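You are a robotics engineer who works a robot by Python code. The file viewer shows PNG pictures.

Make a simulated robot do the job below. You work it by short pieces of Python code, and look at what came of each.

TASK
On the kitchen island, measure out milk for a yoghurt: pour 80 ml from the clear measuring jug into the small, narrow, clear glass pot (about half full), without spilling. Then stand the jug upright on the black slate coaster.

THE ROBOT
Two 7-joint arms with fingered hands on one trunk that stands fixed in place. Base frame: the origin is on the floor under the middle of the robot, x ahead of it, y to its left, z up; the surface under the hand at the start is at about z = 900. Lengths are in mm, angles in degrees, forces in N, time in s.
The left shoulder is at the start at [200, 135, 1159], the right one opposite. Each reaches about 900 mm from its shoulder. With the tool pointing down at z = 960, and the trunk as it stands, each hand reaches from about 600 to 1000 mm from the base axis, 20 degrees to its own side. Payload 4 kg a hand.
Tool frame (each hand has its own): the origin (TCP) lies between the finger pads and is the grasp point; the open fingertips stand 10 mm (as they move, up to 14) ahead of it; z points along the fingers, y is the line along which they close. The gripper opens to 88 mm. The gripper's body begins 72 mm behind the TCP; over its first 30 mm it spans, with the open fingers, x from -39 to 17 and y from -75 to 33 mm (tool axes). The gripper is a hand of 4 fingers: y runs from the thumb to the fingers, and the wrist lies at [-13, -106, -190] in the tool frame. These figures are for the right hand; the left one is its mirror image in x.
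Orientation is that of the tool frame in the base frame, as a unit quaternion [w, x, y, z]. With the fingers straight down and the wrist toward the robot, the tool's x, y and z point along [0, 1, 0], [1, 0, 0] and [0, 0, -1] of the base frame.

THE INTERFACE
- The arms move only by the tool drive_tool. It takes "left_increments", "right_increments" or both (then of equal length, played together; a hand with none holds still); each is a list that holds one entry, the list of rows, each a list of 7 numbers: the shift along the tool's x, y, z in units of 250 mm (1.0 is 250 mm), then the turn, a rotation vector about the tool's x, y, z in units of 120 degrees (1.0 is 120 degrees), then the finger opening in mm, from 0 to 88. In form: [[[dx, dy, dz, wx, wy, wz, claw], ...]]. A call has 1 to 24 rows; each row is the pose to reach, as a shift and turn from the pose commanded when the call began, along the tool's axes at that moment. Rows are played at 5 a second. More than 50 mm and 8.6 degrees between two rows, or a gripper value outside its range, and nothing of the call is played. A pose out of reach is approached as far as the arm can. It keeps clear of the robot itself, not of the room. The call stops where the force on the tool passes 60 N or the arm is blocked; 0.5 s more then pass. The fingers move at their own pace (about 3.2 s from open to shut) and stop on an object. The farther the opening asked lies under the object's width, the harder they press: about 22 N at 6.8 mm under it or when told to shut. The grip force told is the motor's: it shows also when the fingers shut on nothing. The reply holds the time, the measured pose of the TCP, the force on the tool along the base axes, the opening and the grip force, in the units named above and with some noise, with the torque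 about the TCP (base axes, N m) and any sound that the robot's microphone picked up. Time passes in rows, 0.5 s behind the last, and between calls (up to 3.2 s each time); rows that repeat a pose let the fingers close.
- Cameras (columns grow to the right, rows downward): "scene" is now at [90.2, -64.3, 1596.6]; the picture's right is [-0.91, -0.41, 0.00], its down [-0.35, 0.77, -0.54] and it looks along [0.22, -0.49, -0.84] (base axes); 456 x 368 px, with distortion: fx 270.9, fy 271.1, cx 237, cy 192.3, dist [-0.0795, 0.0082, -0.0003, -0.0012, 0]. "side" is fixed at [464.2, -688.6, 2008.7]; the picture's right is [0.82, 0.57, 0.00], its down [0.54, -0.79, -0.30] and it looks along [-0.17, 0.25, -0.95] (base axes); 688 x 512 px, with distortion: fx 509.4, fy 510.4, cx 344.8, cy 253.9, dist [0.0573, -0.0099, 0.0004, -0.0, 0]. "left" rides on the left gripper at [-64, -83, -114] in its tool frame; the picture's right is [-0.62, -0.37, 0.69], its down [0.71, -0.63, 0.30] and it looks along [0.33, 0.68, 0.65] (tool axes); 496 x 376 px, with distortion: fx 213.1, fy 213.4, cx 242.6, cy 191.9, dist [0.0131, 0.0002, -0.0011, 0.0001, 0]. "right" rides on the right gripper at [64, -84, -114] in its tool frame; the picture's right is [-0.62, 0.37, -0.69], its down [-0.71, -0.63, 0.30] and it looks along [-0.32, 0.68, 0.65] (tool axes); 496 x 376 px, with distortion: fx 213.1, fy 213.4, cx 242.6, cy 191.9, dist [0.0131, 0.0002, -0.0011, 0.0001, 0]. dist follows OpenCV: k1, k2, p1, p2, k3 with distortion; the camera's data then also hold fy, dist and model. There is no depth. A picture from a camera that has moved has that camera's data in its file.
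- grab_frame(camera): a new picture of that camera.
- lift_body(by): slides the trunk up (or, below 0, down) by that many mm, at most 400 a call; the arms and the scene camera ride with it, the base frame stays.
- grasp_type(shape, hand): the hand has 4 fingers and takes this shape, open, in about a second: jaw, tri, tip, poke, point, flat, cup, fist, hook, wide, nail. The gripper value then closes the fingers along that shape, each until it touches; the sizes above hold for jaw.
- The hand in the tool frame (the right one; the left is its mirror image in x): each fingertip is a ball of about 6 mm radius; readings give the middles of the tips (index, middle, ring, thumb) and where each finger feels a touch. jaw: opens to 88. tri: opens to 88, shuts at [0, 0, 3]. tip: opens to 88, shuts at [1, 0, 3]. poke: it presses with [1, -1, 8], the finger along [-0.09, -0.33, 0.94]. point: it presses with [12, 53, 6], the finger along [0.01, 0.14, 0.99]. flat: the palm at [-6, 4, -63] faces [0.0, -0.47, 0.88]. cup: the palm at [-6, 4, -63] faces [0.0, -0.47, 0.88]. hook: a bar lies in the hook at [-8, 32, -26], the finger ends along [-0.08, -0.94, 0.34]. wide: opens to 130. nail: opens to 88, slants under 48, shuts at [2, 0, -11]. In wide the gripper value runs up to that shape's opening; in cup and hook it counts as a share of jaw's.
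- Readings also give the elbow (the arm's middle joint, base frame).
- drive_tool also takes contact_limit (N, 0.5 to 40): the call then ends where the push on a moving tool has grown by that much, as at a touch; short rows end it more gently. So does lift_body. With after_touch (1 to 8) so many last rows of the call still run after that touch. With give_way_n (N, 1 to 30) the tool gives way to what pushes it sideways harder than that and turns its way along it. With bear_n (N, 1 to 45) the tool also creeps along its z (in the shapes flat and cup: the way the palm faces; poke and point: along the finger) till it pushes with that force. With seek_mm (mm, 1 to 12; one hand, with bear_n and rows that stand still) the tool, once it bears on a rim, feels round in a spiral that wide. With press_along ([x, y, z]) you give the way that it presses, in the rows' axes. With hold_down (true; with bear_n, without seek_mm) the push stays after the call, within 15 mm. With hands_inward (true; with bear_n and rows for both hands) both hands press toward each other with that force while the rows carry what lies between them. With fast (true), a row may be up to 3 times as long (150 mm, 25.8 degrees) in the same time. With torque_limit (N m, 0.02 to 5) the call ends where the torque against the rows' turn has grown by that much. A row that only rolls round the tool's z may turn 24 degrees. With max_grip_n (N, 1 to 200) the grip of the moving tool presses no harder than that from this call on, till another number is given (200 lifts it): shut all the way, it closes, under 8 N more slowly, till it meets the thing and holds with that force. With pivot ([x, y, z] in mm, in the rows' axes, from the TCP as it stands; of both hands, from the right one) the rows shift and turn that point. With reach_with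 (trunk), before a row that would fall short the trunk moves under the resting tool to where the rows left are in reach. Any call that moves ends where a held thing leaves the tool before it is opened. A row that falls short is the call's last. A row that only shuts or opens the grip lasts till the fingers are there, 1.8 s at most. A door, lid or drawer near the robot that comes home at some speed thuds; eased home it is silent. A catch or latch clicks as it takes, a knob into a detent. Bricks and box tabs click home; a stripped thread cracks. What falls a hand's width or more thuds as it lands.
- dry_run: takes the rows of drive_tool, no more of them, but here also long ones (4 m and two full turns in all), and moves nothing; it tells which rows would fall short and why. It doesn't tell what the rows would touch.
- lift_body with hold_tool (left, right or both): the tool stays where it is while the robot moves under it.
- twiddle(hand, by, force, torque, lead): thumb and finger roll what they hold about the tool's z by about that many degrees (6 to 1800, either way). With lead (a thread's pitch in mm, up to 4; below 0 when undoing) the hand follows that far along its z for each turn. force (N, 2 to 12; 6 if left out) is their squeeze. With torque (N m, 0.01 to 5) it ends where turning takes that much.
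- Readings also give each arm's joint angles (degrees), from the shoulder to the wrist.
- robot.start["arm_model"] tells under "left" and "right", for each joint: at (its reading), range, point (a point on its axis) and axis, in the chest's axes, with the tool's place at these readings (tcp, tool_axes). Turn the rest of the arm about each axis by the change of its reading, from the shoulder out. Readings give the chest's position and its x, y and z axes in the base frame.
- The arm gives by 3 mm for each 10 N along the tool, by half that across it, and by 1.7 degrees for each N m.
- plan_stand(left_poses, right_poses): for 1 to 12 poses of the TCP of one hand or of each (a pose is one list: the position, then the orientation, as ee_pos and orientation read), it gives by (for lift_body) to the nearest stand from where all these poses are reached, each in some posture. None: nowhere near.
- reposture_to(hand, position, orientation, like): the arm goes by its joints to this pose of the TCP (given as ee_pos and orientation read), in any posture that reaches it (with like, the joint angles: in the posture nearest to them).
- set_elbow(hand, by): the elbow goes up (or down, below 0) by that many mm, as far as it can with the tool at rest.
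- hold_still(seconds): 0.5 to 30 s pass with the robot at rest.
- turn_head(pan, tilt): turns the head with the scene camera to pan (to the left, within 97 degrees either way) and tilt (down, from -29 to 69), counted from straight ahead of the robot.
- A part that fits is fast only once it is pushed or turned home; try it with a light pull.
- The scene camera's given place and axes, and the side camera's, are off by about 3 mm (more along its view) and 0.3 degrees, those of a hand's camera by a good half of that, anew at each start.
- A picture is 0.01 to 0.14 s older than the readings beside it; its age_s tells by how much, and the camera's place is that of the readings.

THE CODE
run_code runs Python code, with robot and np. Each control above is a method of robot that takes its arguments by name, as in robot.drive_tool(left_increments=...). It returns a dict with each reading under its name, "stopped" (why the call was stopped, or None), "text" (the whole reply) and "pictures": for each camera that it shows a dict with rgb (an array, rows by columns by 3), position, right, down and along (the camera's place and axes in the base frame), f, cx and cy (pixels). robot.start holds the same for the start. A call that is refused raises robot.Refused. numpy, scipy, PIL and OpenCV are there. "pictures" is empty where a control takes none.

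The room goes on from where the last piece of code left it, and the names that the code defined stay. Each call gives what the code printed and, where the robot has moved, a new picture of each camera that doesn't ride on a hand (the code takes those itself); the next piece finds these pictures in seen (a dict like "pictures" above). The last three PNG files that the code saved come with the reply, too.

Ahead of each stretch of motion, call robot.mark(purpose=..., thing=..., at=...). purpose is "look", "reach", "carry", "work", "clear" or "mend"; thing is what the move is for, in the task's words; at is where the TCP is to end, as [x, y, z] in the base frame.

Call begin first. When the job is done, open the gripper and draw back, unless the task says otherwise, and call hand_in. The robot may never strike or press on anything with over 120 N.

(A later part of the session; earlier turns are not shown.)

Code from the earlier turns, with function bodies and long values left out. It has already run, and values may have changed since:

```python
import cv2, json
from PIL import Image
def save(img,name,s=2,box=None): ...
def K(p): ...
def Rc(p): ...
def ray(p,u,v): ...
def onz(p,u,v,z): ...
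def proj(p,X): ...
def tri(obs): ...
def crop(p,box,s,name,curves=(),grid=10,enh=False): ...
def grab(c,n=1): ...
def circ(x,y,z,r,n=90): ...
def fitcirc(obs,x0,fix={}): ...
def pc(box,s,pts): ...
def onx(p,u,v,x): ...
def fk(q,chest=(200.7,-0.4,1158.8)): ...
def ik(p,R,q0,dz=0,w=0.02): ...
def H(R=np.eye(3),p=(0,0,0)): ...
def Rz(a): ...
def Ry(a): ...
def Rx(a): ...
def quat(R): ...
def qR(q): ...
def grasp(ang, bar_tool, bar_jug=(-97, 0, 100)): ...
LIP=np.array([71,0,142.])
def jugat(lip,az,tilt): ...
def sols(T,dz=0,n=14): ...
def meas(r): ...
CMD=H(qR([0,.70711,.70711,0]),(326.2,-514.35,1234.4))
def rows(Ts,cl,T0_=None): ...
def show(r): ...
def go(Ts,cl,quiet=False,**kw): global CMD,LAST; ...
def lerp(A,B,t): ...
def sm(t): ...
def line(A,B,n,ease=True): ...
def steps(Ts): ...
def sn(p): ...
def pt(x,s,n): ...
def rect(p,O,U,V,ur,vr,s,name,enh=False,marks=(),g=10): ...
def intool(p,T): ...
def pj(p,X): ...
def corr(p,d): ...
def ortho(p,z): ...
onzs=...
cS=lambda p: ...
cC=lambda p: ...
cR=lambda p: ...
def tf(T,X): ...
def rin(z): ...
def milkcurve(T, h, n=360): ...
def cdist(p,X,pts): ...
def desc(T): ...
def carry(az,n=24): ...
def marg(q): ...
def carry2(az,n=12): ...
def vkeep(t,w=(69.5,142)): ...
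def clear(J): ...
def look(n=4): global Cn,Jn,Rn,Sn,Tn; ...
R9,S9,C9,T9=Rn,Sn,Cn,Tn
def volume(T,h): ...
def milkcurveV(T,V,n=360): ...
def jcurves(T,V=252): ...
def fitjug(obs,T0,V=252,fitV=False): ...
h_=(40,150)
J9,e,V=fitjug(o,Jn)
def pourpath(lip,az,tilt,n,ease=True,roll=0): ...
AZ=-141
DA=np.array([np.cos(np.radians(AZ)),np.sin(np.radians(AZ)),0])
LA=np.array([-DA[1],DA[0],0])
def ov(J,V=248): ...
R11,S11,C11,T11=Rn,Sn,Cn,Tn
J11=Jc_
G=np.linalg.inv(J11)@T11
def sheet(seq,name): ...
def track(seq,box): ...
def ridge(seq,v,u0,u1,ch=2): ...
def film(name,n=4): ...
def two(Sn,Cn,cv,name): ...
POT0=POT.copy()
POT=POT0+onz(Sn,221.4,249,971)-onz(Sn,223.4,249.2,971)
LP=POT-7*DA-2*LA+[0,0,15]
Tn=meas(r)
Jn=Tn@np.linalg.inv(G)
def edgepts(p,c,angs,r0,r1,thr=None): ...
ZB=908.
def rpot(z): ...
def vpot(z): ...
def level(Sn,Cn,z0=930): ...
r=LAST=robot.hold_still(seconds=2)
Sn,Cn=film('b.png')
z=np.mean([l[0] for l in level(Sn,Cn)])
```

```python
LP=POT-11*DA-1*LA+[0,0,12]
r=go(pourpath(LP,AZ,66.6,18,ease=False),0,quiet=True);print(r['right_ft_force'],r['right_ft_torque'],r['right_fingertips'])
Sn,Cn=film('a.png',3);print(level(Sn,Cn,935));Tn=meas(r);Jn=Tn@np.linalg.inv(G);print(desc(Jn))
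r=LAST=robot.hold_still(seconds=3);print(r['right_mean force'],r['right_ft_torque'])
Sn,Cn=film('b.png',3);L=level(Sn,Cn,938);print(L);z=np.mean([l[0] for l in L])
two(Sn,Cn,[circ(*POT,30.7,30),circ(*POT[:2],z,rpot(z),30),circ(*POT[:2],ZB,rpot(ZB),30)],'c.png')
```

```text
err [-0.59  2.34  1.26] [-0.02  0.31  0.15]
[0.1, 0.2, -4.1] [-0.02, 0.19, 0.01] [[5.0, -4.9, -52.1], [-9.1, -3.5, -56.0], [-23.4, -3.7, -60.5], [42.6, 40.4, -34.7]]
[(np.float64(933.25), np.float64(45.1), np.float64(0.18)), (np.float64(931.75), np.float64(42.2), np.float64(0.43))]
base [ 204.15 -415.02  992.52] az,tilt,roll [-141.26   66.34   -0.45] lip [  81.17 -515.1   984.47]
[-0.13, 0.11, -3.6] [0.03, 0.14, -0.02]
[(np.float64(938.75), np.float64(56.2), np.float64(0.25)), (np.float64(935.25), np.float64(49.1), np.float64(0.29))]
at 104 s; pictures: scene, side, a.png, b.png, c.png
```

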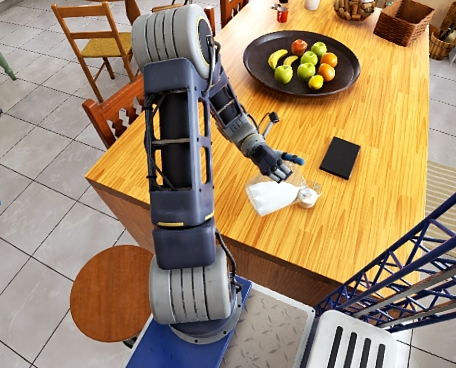

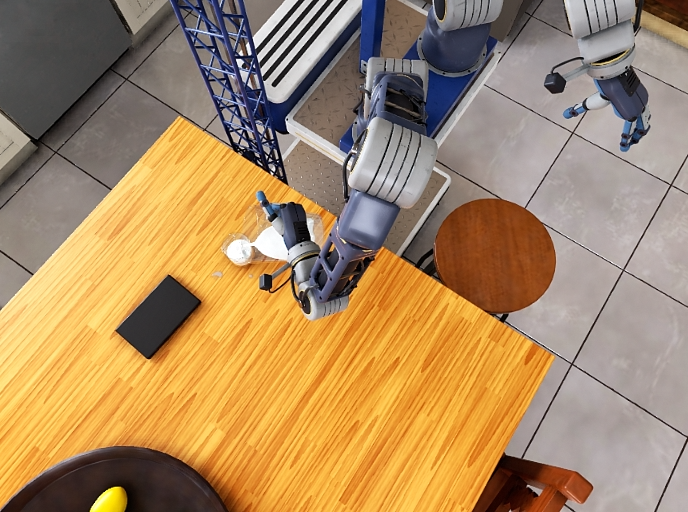

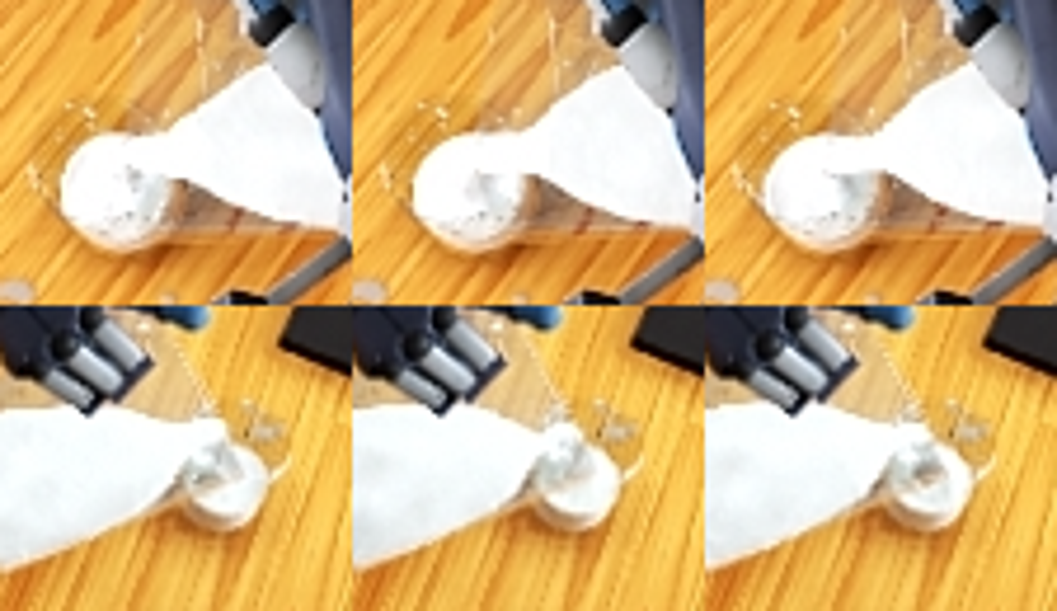

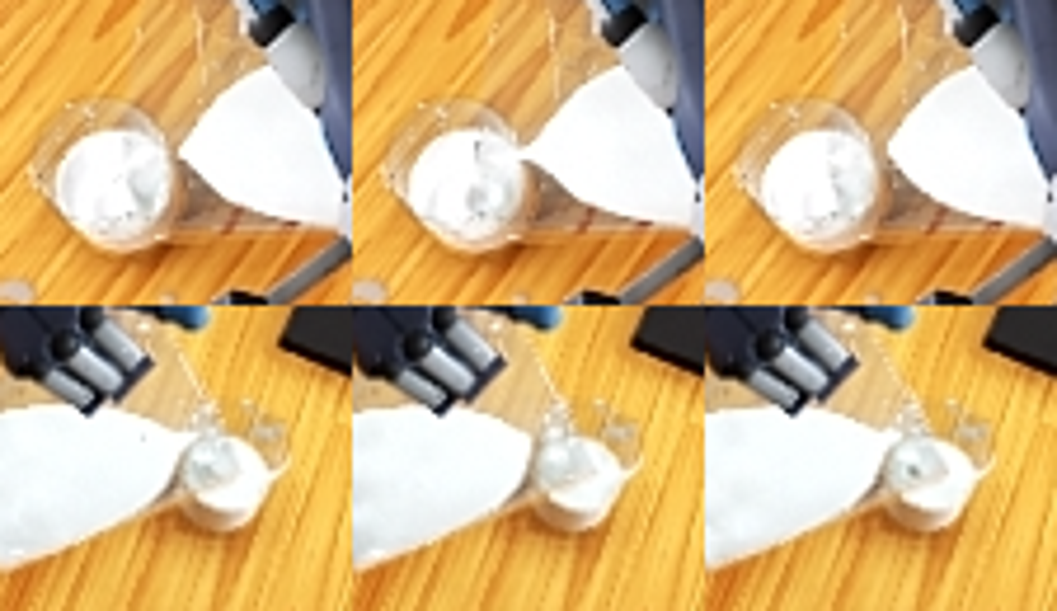

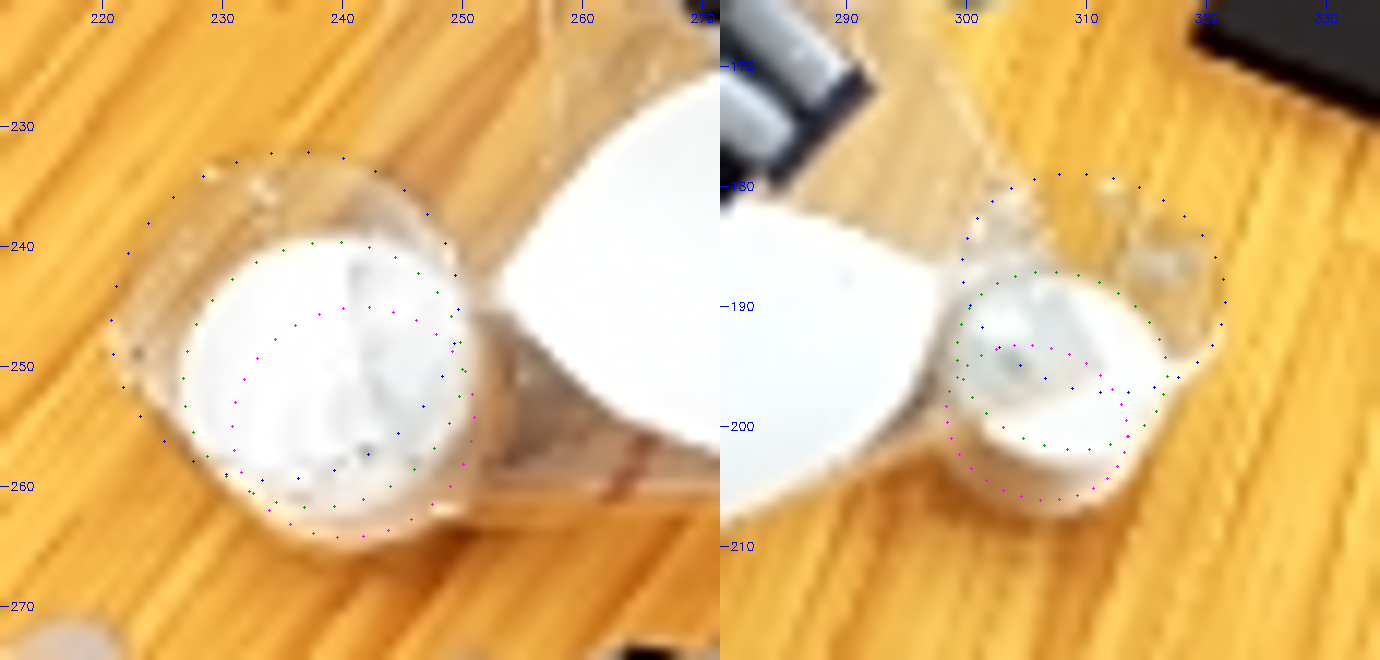

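```python
r=LAST=robot.hold_still(seconds=5);print(r['right_mean force'],r['right_ft_torque'])
Sn,Cn=film('b.png',4);S13,C13=Sn,Cn;R13=cR(grab('right',3));T13=meas(r);L=level(Sn,Cn,938);print(L)
def potfit(Sn,Cn,z0):
    g=lambda p,z:pj(p,np.array([[*POT[:2],z]]))[0]
    es=edgepts(Sn,g(Sn,z0),range(150,281,10),8,16);ec=edgepts(Cn,g(Cn,z0),range(-70,1,10),4,12)
    es2=edgepts(Sn,g(Sn,z0),range(20,91,10),9,12.8);ec2=edgepts(Cn,g(Cn,z0),range(90,131,10),5,10)
    bs=edgepts(Sn,g(Sn,907),range(70,121,10),9.3,14);bc=edgepts(Cn,g(Cn,907),range(50,111,10),5.5,11)
    top,e1=fitcirc([(Sn,es+es2),(Cn,ec+ec2)],[*POT[:2],z0,26]);print('surface',top,e1)
    for rb in (22,23,24): print('base',fitcirc([(Sn,bs),(Cn,bc)],[*top[:2],906,rb],{0:top[0],1:top[1],3:rb}))
    two(Sn,Cn,[circ(*POT,30.7,30),circ(*top,30),circ(*top[:2],906,23,30)],'c.png')
    return top
top=potfit(Sn,Cn,937)
```

```text
[-0.06, -0.02, -3.23] [-0.04, 0.28, -0.01]
[(np.float64(943.25), np.float64(65.7), np.float64(0.25)), (np.float64(940.5), np.float64(59.9), np.float64(0.19))]
surface [  73.48 -524.33  938.39   27.29] [-0.4  0.2  3.1 -0.1 -0.8 -0.2 -0.1 -0.4  0.   0.4 -0.1  0.3 -0.1 -0.1  0.6 -0.5 -0.   0.1  0.2 -0.5 -0.4 -0.6  0.4 -0.2  0.3  0.1 -0.3 -0.2 -0.4
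 -0.8 -0.4 -0.2  0.1  0.1  0.8]
base (array([  73.48, -524.33,  899.23,   22.  ]), array([ 0.8,  0.6,  1.5,  0.8,  1.2,  1.3,  0.7, -0.3,  0.2, -0.1, -0.8, -0.9, -1. ]))
base (array([  73.48, -524.33,  901.42,   23.  ]), array([ 0.6,  0.3,  1.2,  0.4,  0.7,  0.6,  0.2, -0.5,  0.2,  0.1, -0.5, -0.5, -0.6]))
base (array([  73.48, -524.33,  903.61,   24.  ]), array([ 0.3,  0. ,  0.8, -0.1,  0.2, -0.1, -0.2, -0.7,  0.3,  0.3, -0.2, -0.1, -0.2]))
at 113 s; pictures: scene, side, b.png, c.png
```

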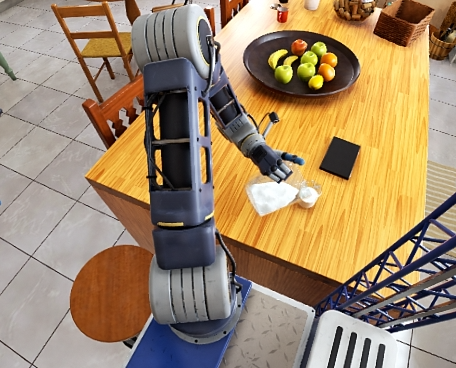

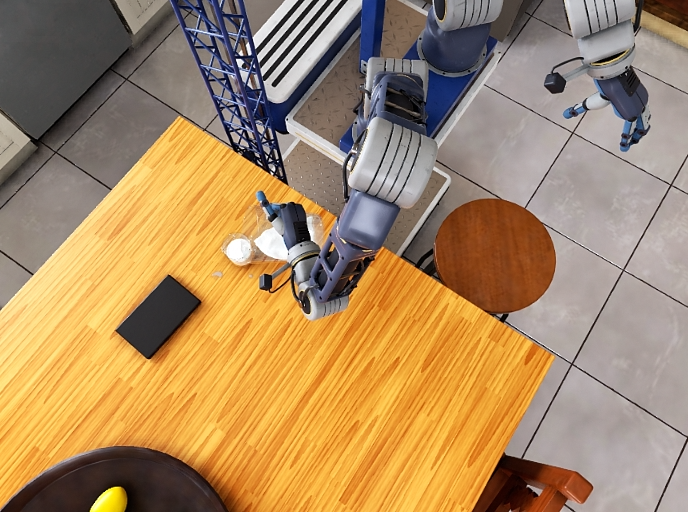

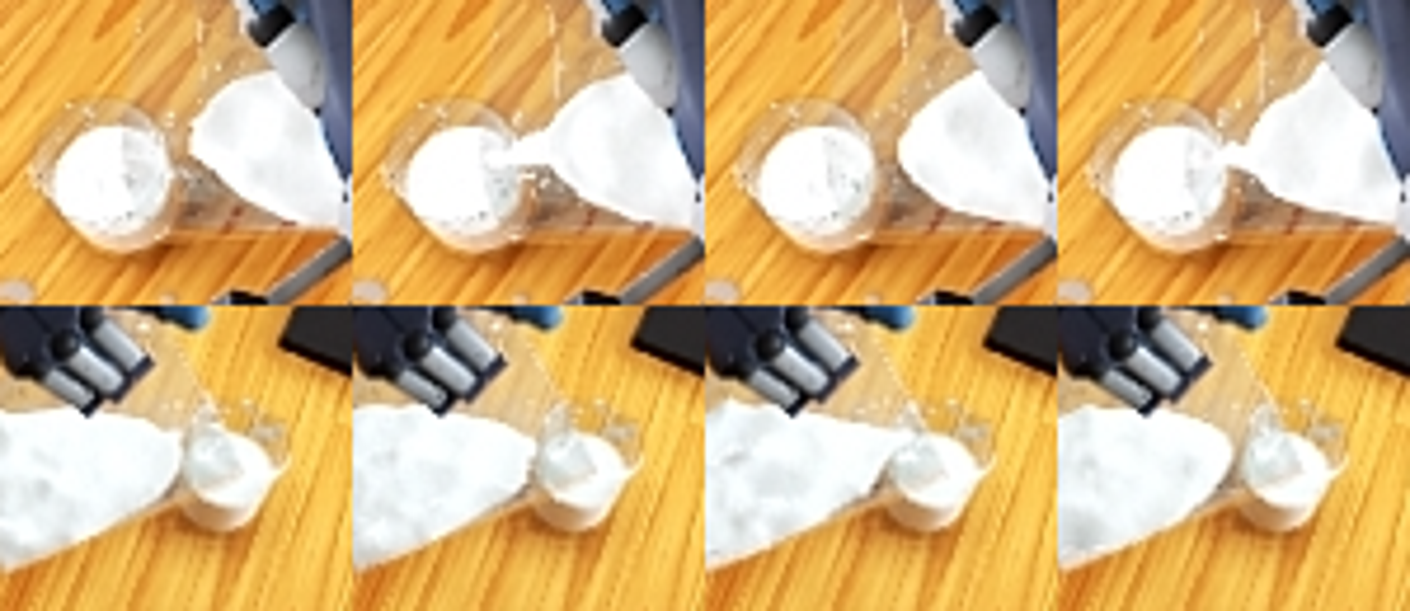

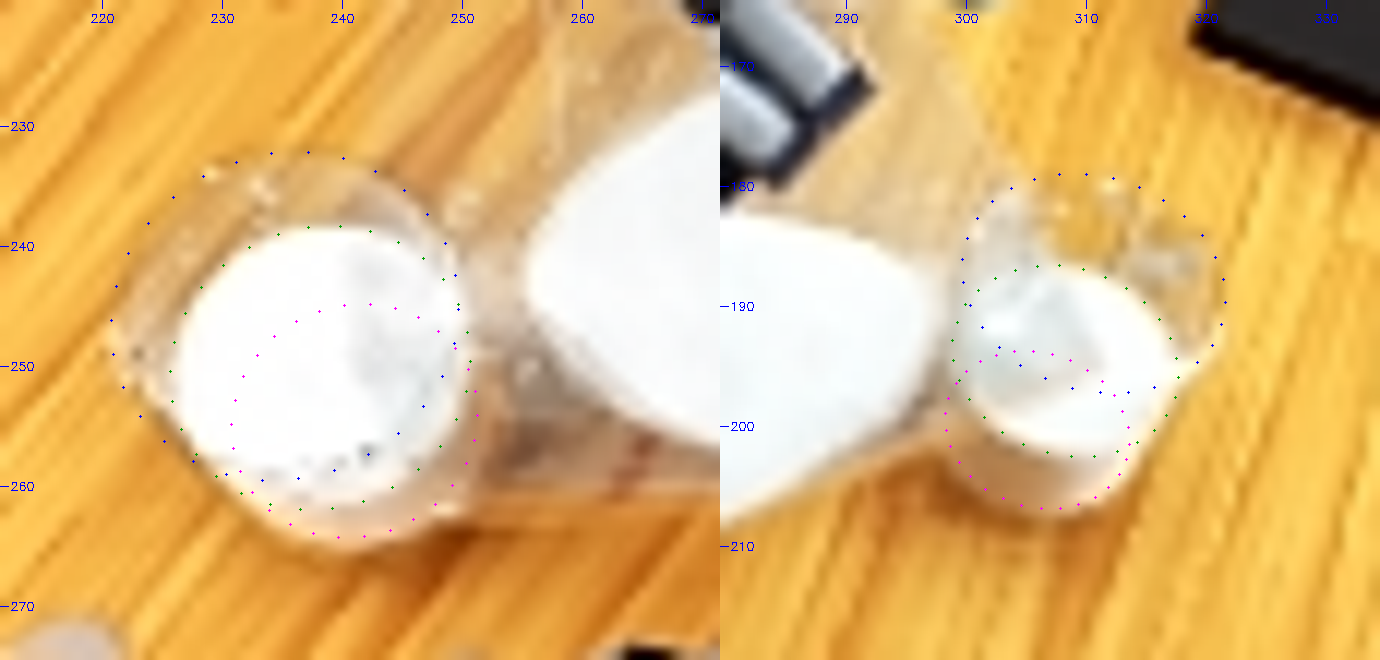

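```python
Sn,Cn=film('a.png',2);print(level(Sn,Cn,940))
Jc=CMD@np.linalg.inv(G);l0=tf(Jc,LIP)[0];path=[]
for i in range(14):
    t=66.6+(38-66.6)*sm((i+1)/14);d=66.6-t
    path.append(jugat(l0+[0,0,3*sm((i+1)/3)+0.8*d+0.03*d*d],AZ,t)@G)
print([clear(T@np.linalg.inv(G)) for T in path[1::2]])
robot.mark(purpose="work",thing="pour milk from the jug into the glass pot",at=path[-1][:3,3].round().tolist())
r=go(path,0)
Sn,Cn=film('b.png',3);print(level(Sn,Cn,940))
```

```text
[(np.float64(942.5), np.float64(64.1), np.float64(0.81)), (np.float64(939.5), np.float64(57.8), np.float64(0.36))]
[(np.float64(42.1), np.float64(15.6)), (np.float64(37.4), np.float64(20.5)), (np.float64(31.9), np.float64(25.9)), (np.float64(28.7), np.float64(30.6)), (np.float64(28.5), np.float64(34.9)), (np.float64(30.1), np.float64(38.0)), (np.float64(31.1), np.float64(38.7))]
err [-0.57  1.78  0.78] [0.22 0.03 0.33]
t: 118.9
right_ee_pos: [144.6, -429.1, 1088.7]
right_orientation: [-0.637, -0.171, 0.742, 0.12]
right_ft_force: [0.3, -0.4, -3.1]
right_ft_torque: [0.07, 0.07, -0.01]
right_finger_gap: 0.0
right_finger_force: 22.3
right_shape: hook
right_fingertips: [[5.0, -4.9, -52.1], [-9.1, -3.5, -56.0], [-23.4, -3.7, -60.5], [42.6, 40.4, -34.7]]
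right_touch: [[8.1, -1.8, -53.8], [-8.8, -2.5, -58.0], [-22.5, -1.8, -62.3], [20.1, 0.6, -56.3]]
right_joint angles: [49.8, 51.7, -23.7, 118.1, -34.0, 96.4, -136.9]
right_elbow: [385.6, -376.7, 1356.2]
right joints allow a turn about the tool's z of: [140.0, -60.0]
chest position: [201.8, -0.1, 1157.9]
[(np.float64(943.0), np.float64(65.2), np.float64(0.66)), (np.float64(940.5), np.float64(59.9), np.float64(0.38))]
at 119 s; pictures: scene, side, a.png, b.png
```

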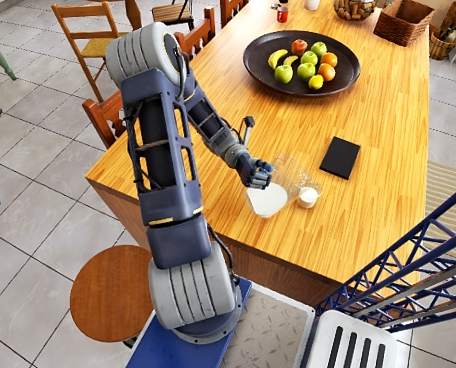

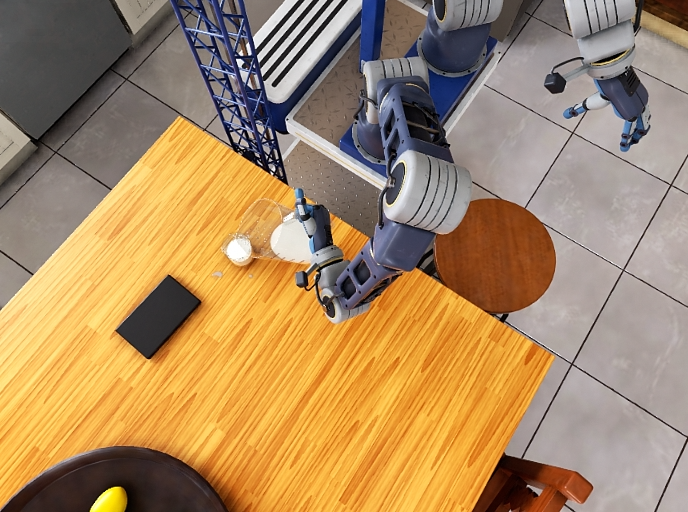

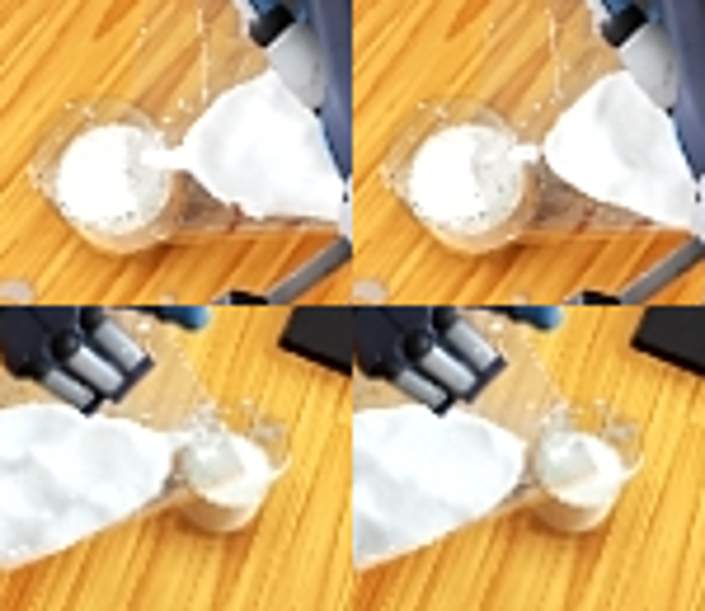

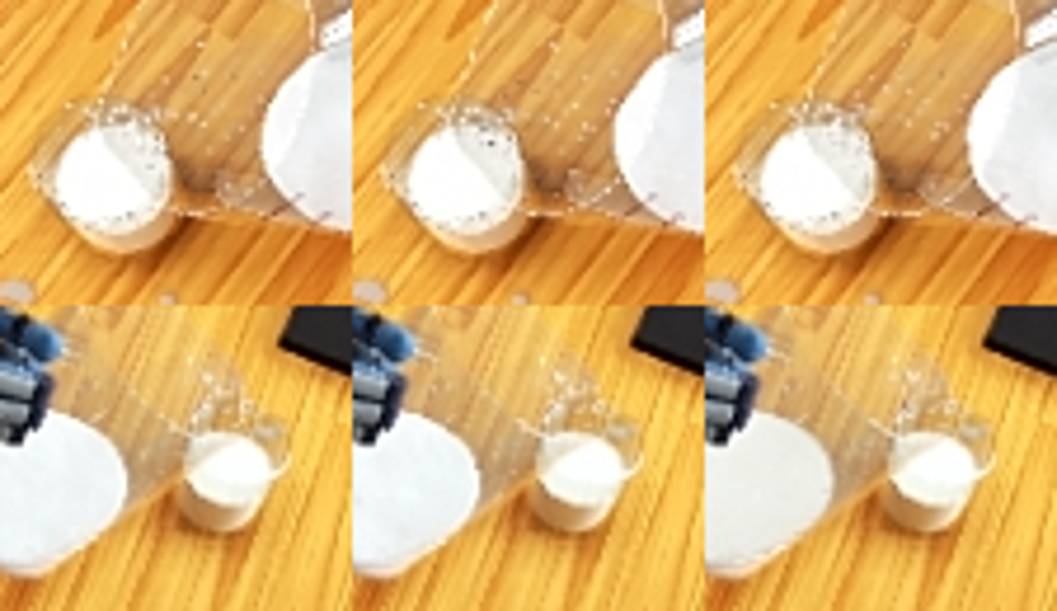

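```python
r=LAST=robot.hold_still(seconds=6);print(r['right_mean force'],r['right_ft_torque'])
look(6);R14,S14,C14,T14=Rn,Sn,Cn,Tn
print(level(Sn,Cn,940));top=potfit(Sn,Cn,941)
crop(Sn,(180,175,350,300),7,'a.png',ov(Jn,172));crop(Cn,(225,135,335,235),10,'b.png',ov(Jn,172))
```

```text
[-0.02, 0.02, -3.39] [0.06, 0.1, 0.01]
base [ 192.69 -424.54  966.1 ] az,tilt,roll [-140.82   38.11   -0.25] lip [  81.84 -515.68 1034.  ]
[(np.float64(943.5), np.float64(66.2), np.float64(0.69)), (np.float64(940.25), np.float64(59.4), np.float64(0.38))]
surface [  73.76 -524.21  939.46   27.16] [ 0.2  0.8  4.6 -1.5 -1.6 -0.4  0.1 -0.1  0.6  1.1 -0.1 -0.3 -0.6  0.9  0.4  0.4  0.6 -0.  -0.1 -0.2 -0.3 -0.9  0.2 -0.4 -0.2 -0.7 -0.1 -0.1 -0.5
 -0.9 -0.6 -0.4 -0.2  0.1  0.1]
base (array([  73.76, -524.21,  898.32,   22.  ]), array([ 0.3,  1.4,  1.5,  1.5,  1.4,  1.5,  0.7,  0.5,  0.2, -0.6, -1.3, -1.5, -0.3]))
base (array([  73.76, -524.21,  900.54,   23.  ]), array([ 0.1,  1.1,  1.1,  1.1,  0.8,  0.8,  0.2,  0.2,  0.2, -0.4, -1.1, -1.1,  0.1]))
base (array([  73.76, -524.21,  902.74,   24.  ]), array([-0.1,  0.8,  0.8,  0.6,  0.2,  0.1, -0.3,  0. ,  0.2, -0.2, -0.8, -0.8,  0.5]))
at 125 s; pictures: scene, side, c.png, a.png, b.png
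```

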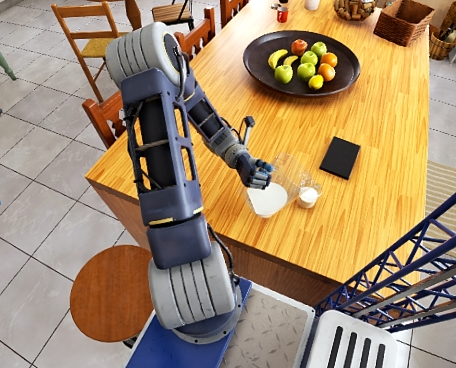

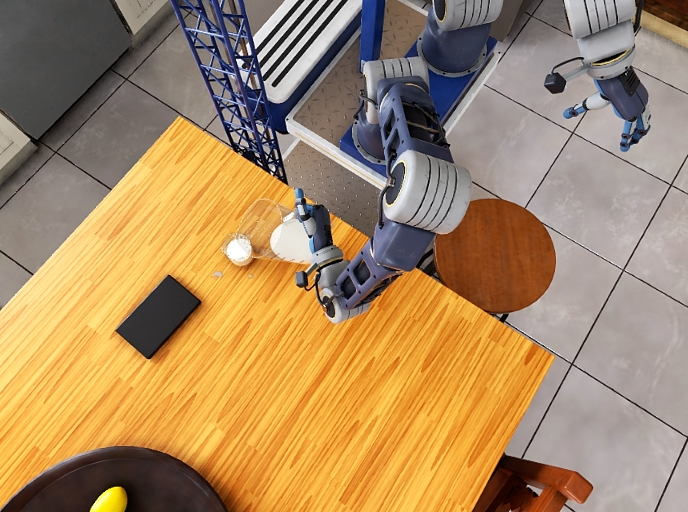

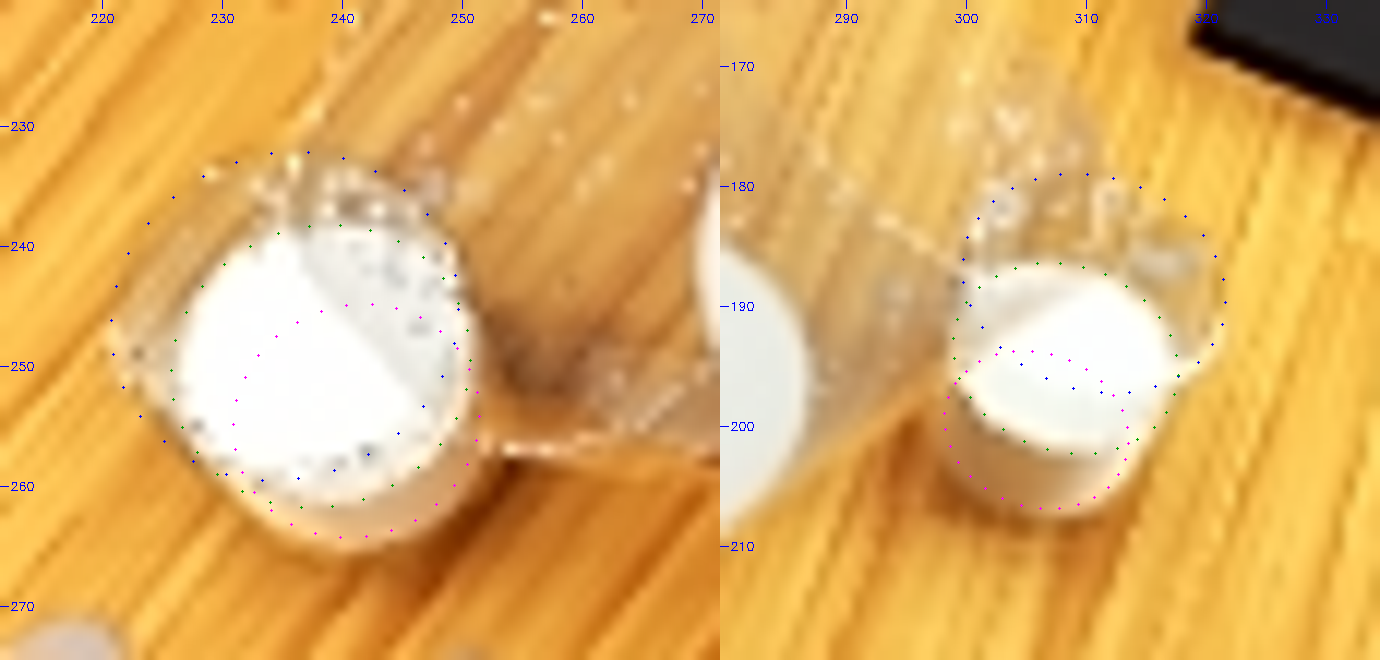

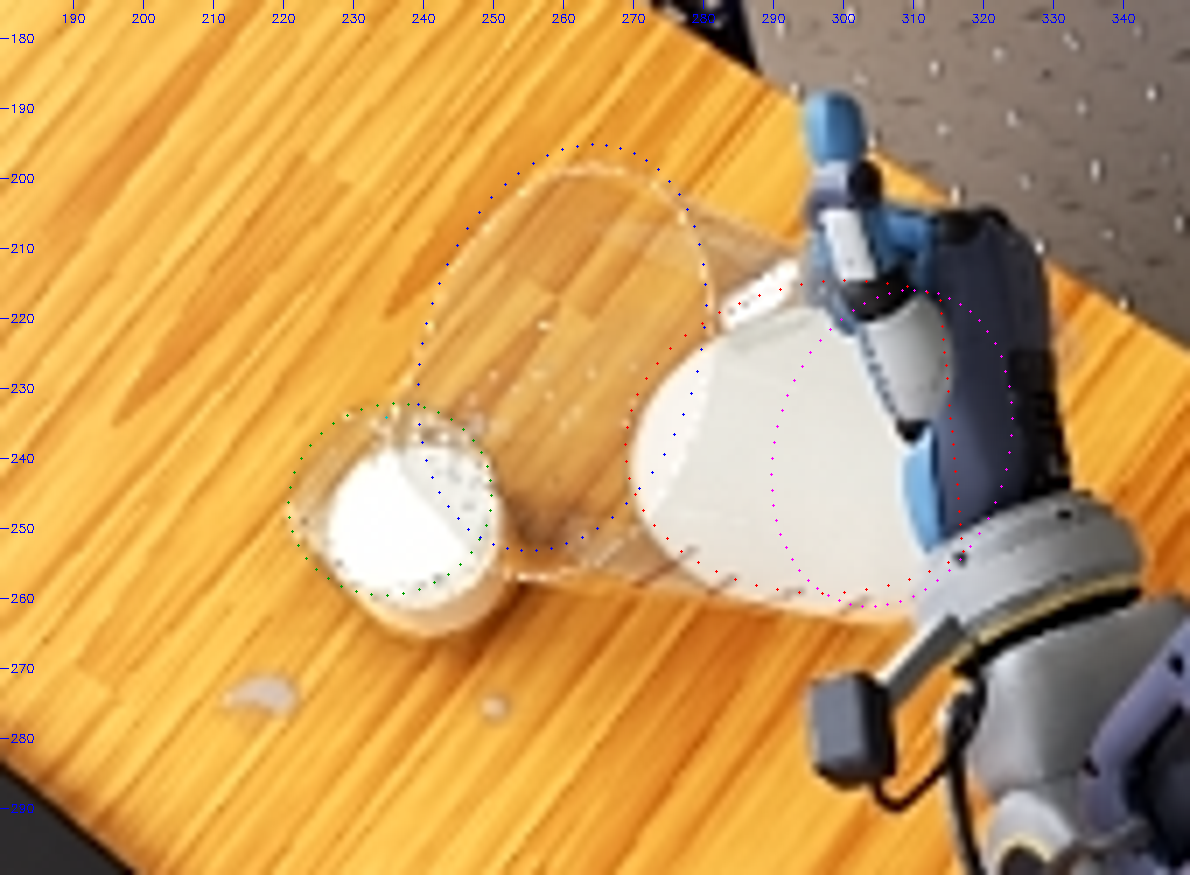

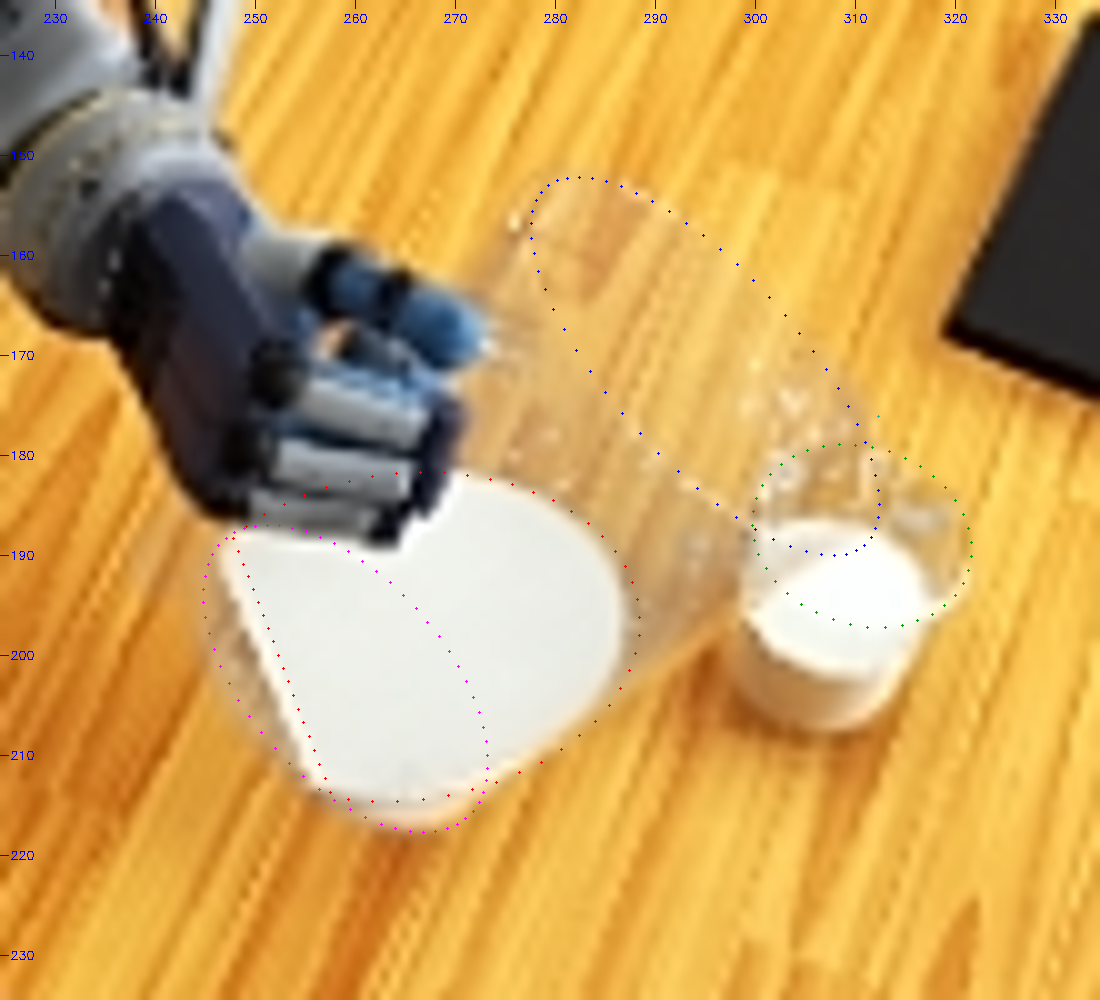

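```python
crop(S14,(210,170,350,280),8,'a.png');crop(C14,(225,135,335,235),10,'b.png');crop(R14,(40,150,420,376),3,'c.png',grid=20)
```

```text
at 125 s; pictures: a.png, b.png, c.png
```

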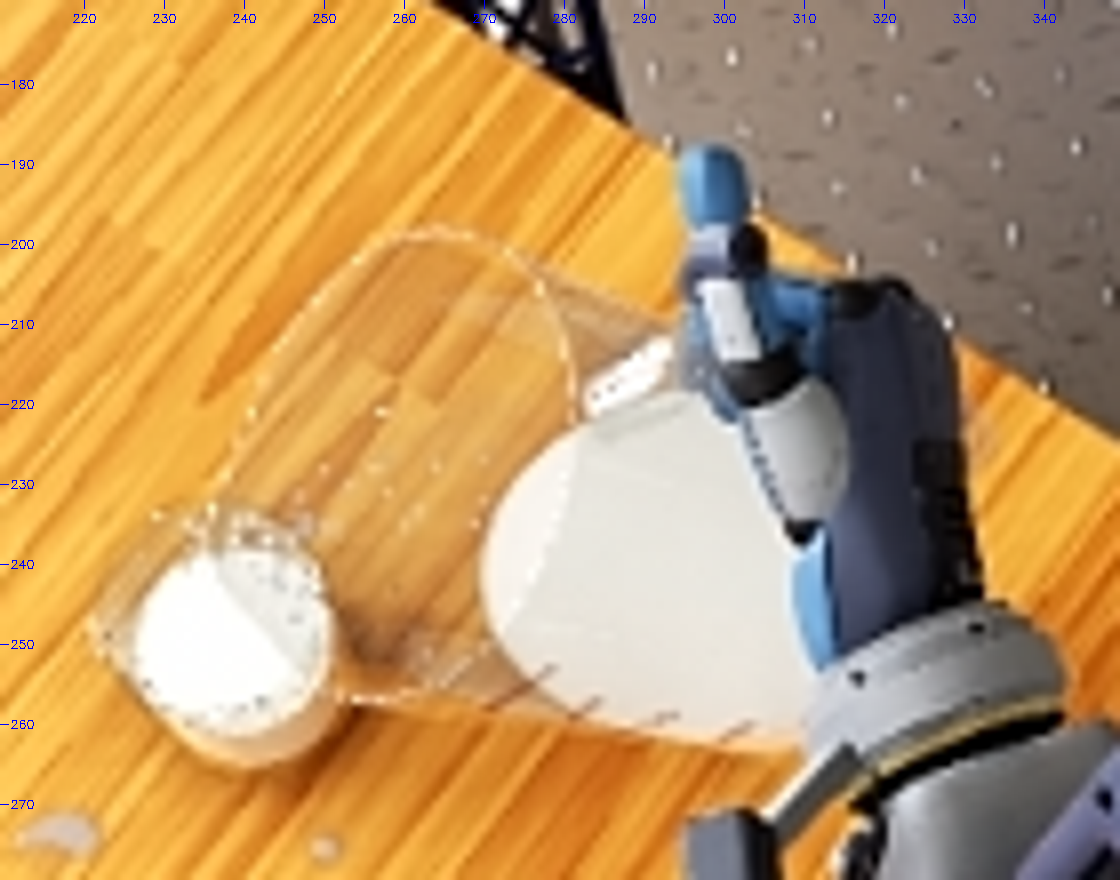

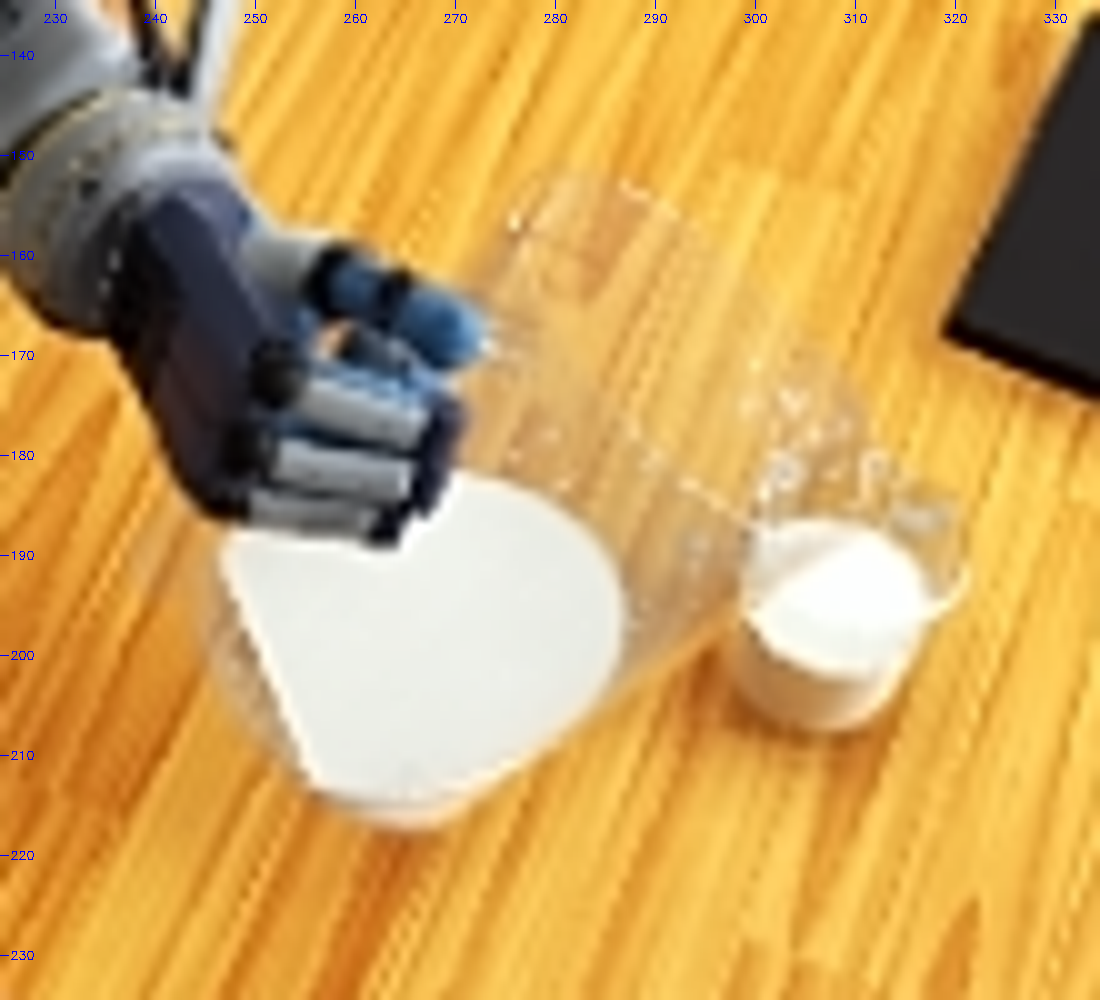

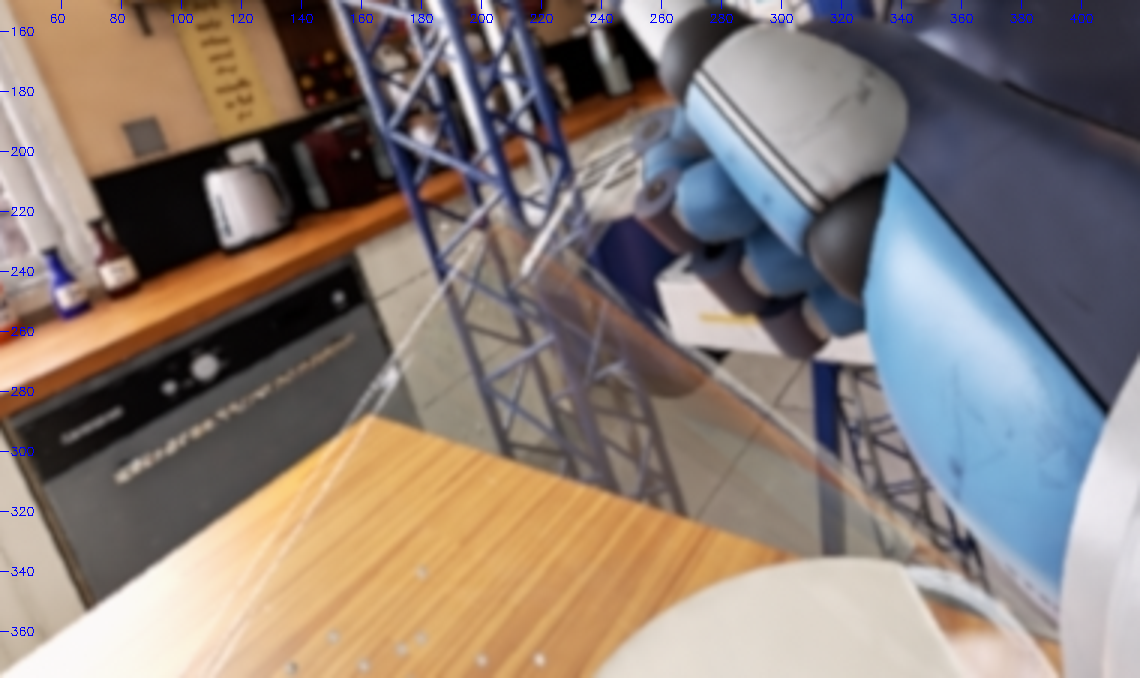

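```python
def snap(p,pts,X,w=1.6):
    uv=pj(p,X);cen=uv[(uv[:,0]>-900)].mean(0);B=np.asarray(p['rgb']).astype(np.float32)[...,2];out=[]
    for q in np.array(pts):
        i=np.argmin(((uv-q)**2).sum(1));t=uv[(i+1)%len(uv)]-uv[i-1];n=np.array([t[1],-t[0]]);n/=np.linalg.norm(n)
        if n@(q-cen)<0:n=-n
        s=np.arange(-w-.5,w+.5,.05);P_=(q+s[:,None]*n).astype(np.float32)
        g=cv2.remap(B,P_[None,:,0],P_[None,:,1],cv2.INTER_CUBIC,borderMode=cv2.BORDER_REPLICATE)[0];d=np.maximum(0,-np.gradient(g))**2
        out.append(tuple(q+n*(d@s)/d.sum()))
    return out
c=(225,135);b=(210,170)
D={9:(S9,C9,R9,J9,246,pc((210,180),8,[(520,180),(440,212),(595,205),(640,275),(657,370),(630,480),(580,570),(520,625),(440,648)]),pc((210,180),8,[(275,490)]),
      pc((210,180),8,[(520,520),(525,485),(540,450),(565,420),(600,390),(525,560),(545,605)]),
      pc((225,150),10,[(380,255),(425,260),(470,272),(510,292),(545,320),(567,355),(577,400),(572,440),(555,475),(330,570),(280,568),(230,560),(125,390),(133,430),(142,470),(150,505)]),
      pc((225,150),10,[(300,626)]),pc((225,150),10,[(610,325),(640,350),(675,367)]),
      pc(h_,3,[(535,662),(600,590),(700,532),(810,512),(985,600),(1020,655)])),
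   11:(S11,C11,R11,J11,246,pc(b,8,[(515,155),(430,188),(580,175),(620,230),(637,320),(615,440),(560,520),(465,598),(410,612)]),pc(b,8,[(251,450)]),
      pc(b,8,[(498,520),(503,480),(520,445),(548,412),(580,388),(503,560),(520,600)]),
      pc(c,10,[(420,456),(460,461),(500,472),(545,497),(580,530),(608,570),(620,615),(613,660),(595,700),(370,790),(320,783),(270,765),(171,580),(175,630),(181,680)]),
      pc(c,10,[(350,836)]),pc(c,10,[(610,205),(650,228),(670,572),(715,602),(512,207)]),
      pc(h_,3,[(537,662),(600,590),(700,530),(810,513),(995,605),(1025,655)])),
   14:(S14,C14,R14,Jn,175,pc(b,8,[(435,232),(360,260),(505,248),(542,290),(572,380),(565,500),(520,600),(460,660),(380,698)]),pc(b,8,[(208,540)]),
      pc(b,8,[(480,570),(485,530),(500,495),(525,462),(555,440),(485,610),(503,650)]),
      pc(c,10,[(480,476),(520,486),(560,506),(595,540),(617,580),(623,620),(615,665),(595,700),(400,802),(360,800),(240,600),(260,650),(280,700),(298,745)]),
      pc(c,10,[(400,828)]),pc(c,10,[(630,188),(670,213),(690,485),(735,513),(516,220)]),
      pc(h_,3,[(607,665),(660,615),(730,578),(810,560),(925,610),(955,660)]))}
FJ={}
for k,(s_,c_,r_,Ji,V,rs_,lp,ms,mc,bc,rc,mr) in D.items():
    ob=lambda ms,mc:[(s_,'rim',rs_,1),(s_,'lip',lp,.5),(s_,'milk',ms,1),(c_,'milk',mc,1),(c_,'base',bc,1),(c_,'rim',rc,.7)]
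    J,e,V=fitjug(ob(ms,mc),Ji,V,True);X=jcurves(J,V)['milk']
    o=ob(snap(s_,ms,X),snap(c_,mc,X));J,e,V=fitjug(o,J,V,True);FJ[k]=(J,V)
    print(k,desc(J),round(V,1),np.sqrt(np.mean(e**2)).round(2))
    J2,e,V2=fitjug(o+[(r_,'milk',mr,.3)],J,V,True);print('    with hand',desc(J2),round(V2,1),np.sqrt(np.mean(e**2)).round(2))
```

```text
9 base [ 221.88 -431.02  966.34] az,tilt,roll [-141.47   37.63    1.97] lip [ 107.07 -516.2  1035.39] 246.0 0.36
    with hand base [ 220.84 -431.44  965.94] az,tilt,roll [-142.44   37.07    1.25] lip [ 106.22 -515.7  1036.42] 246.1 0.43
11 base [ 204.64 -420.28  968.53] az,tilt,roll [-143.09   35.89    4.29] lip [  85.89 -496.19 1041.62] 244.1 0.33
    with hand base [ 203.74 -421.26  967.27] az,tilt,roll [-143.28   35.51    4.3 ] lip [  85.12 -496.45 1041.29] 242.0 0.41
14 base [ 195.52 -426.17  961.59] az,tilt,roll [-140.91   38.01   -1.16] lip [  86.04 -518.79 1029.71] 173.1 0.36
    with hand base [ 195.5  -426.58  960.66] az,tilt,roll [-139.82   38.2    -0.24] lip [  86.15 -519.68 1028.35] 171.7 0.45
at 125 s; pictures: none, as the robot has not moved
```

```python
G11=G.copy();G=np.linalg.inv(FJ[14][0])@T14
base_l=np.mean([l[0] for l in level(S14,C14,942)]);print('baseline',base_l)
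POT=np.array([73.9,-524.6,971.]);LP=POT-10*DA+1*LA+[0,0,11.5]
def pourpose(t,top=67.7):
    d=max(0,top-t);return jugat(LP+[0,0,0.8*d+0.027*d*d],AZ,t)@G
off=np.linalg.inv(pourpose(38))@CMD;path=[]
for i in range(22):
    u=(i+1)/22;s=1-(1-u)**3*(1+3*u);path.append(pourpose(38+(67.7-38)*s)@lerp(off,np.eye(4),sm(u*2)))
print(steps(path),min(clear(T@np.linalg.inv(G))[1] for T in path),min(clear(T@np.linalg.inv(G))[0] for T in path))
robot.mark(purpose="work",thing="pour milk from the jug into the glass pot",at=path[-1][:3,3].round().tolist())
r=go(path,0,quiet=True);tl=67.7;hist=[];fr=[];done=False
for it in range(7):
    for j in range(4):
        s_=cS(grab('side',1));c_=cC(grab('scene',1));L=level(s_,c_,943);d=np.mean([l[0] for l in L])-base_l;hist.append(d);fr.append((s_,c_))
        if len(hist)>=3 and np.mean(hist[-3:])>=2.8: done=True;break
    print(r['t'],tl,np.round(hist[-4:],2),r['right_ft_torque'])
    if done: break
    rate=np.mean(hist[-4:])-(np.mean(hist[-8:-4]) if it else 0)
    if rate<0.7 and tl<68.9: tl+=0.3;r=go(line(CMD,pourpose(tl),3,False),0,quiet=True)
    else: r=robot.hold_still(seconds=0.5)
path=[]
for i in range(12):
    u=(i+1)/12;T=pourpose(tl+(38-tl)*(0.35*np.sin(u*np.pi/2)+0.65*sm(u)));T[2,3]+=3*sm((i+1)/2);path.append(T)
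r=go(path,0)
fs=[fr[i] for i in np.linspace(0,len(fr)-1,5).astype(int)]
save(np.vstack([np.hstack([s['rgb'][217:282,215:280] for s,_ in fs]),np.hstack([c['rgb'][160:225,270:335] for _,c in fs])]),'a.png',4.4)
```

```text
baseline 942.125
(np.float64(3.6412631449505697), np.float64(2.4100004388963345)) 11.5 25.1
err [-1.15  2.09  0.78] [0.15 0.11 0.11]
130.1 67.7 [4.62 4.25 4.5 ] [-0.01, 0.21, 0.01]
err [-0.53  1.88  0.18] [ 0.14 -0.03 -0.03]
t: 133.0
right_ee_pos: [140.8, -427.6, 1091.8]
right_orientation: [-0.633, -0.163, 0.747, 0.12]
right_ft_force: [-0.3, 0.5, -2.8]
right_ft_torque: [0.08, 0.12, -0.01]
right_finger_gap: 0.0
right_finger_force: 21.7
right_shape: hook
right_fingertips: [[5.0, -4.9, -52.1], [-9.1, -3.5, -56.0], [-23.4, -3.7, -60.5], [42.6, 40.4, -34.7]]
right_touch: [[7.2, -1.6, -54.3], [-8.8, -1.5, -58.3], [-23.1, -2.0, -61.9], [20.2, 0.1, -55.9]]
right_joint angles: [50.7, 50.8, -23.5, 118.4, -34.1, 96.4, -136.5]
right_elbow: [378.3, -377.2, 1360.2]
right joints allow a turn about the tool's z of: [140.0, -60.0]
chest position: [201.7, -0.1, 1157.9]
at 133 s; pictures: scene, side, a.png
```

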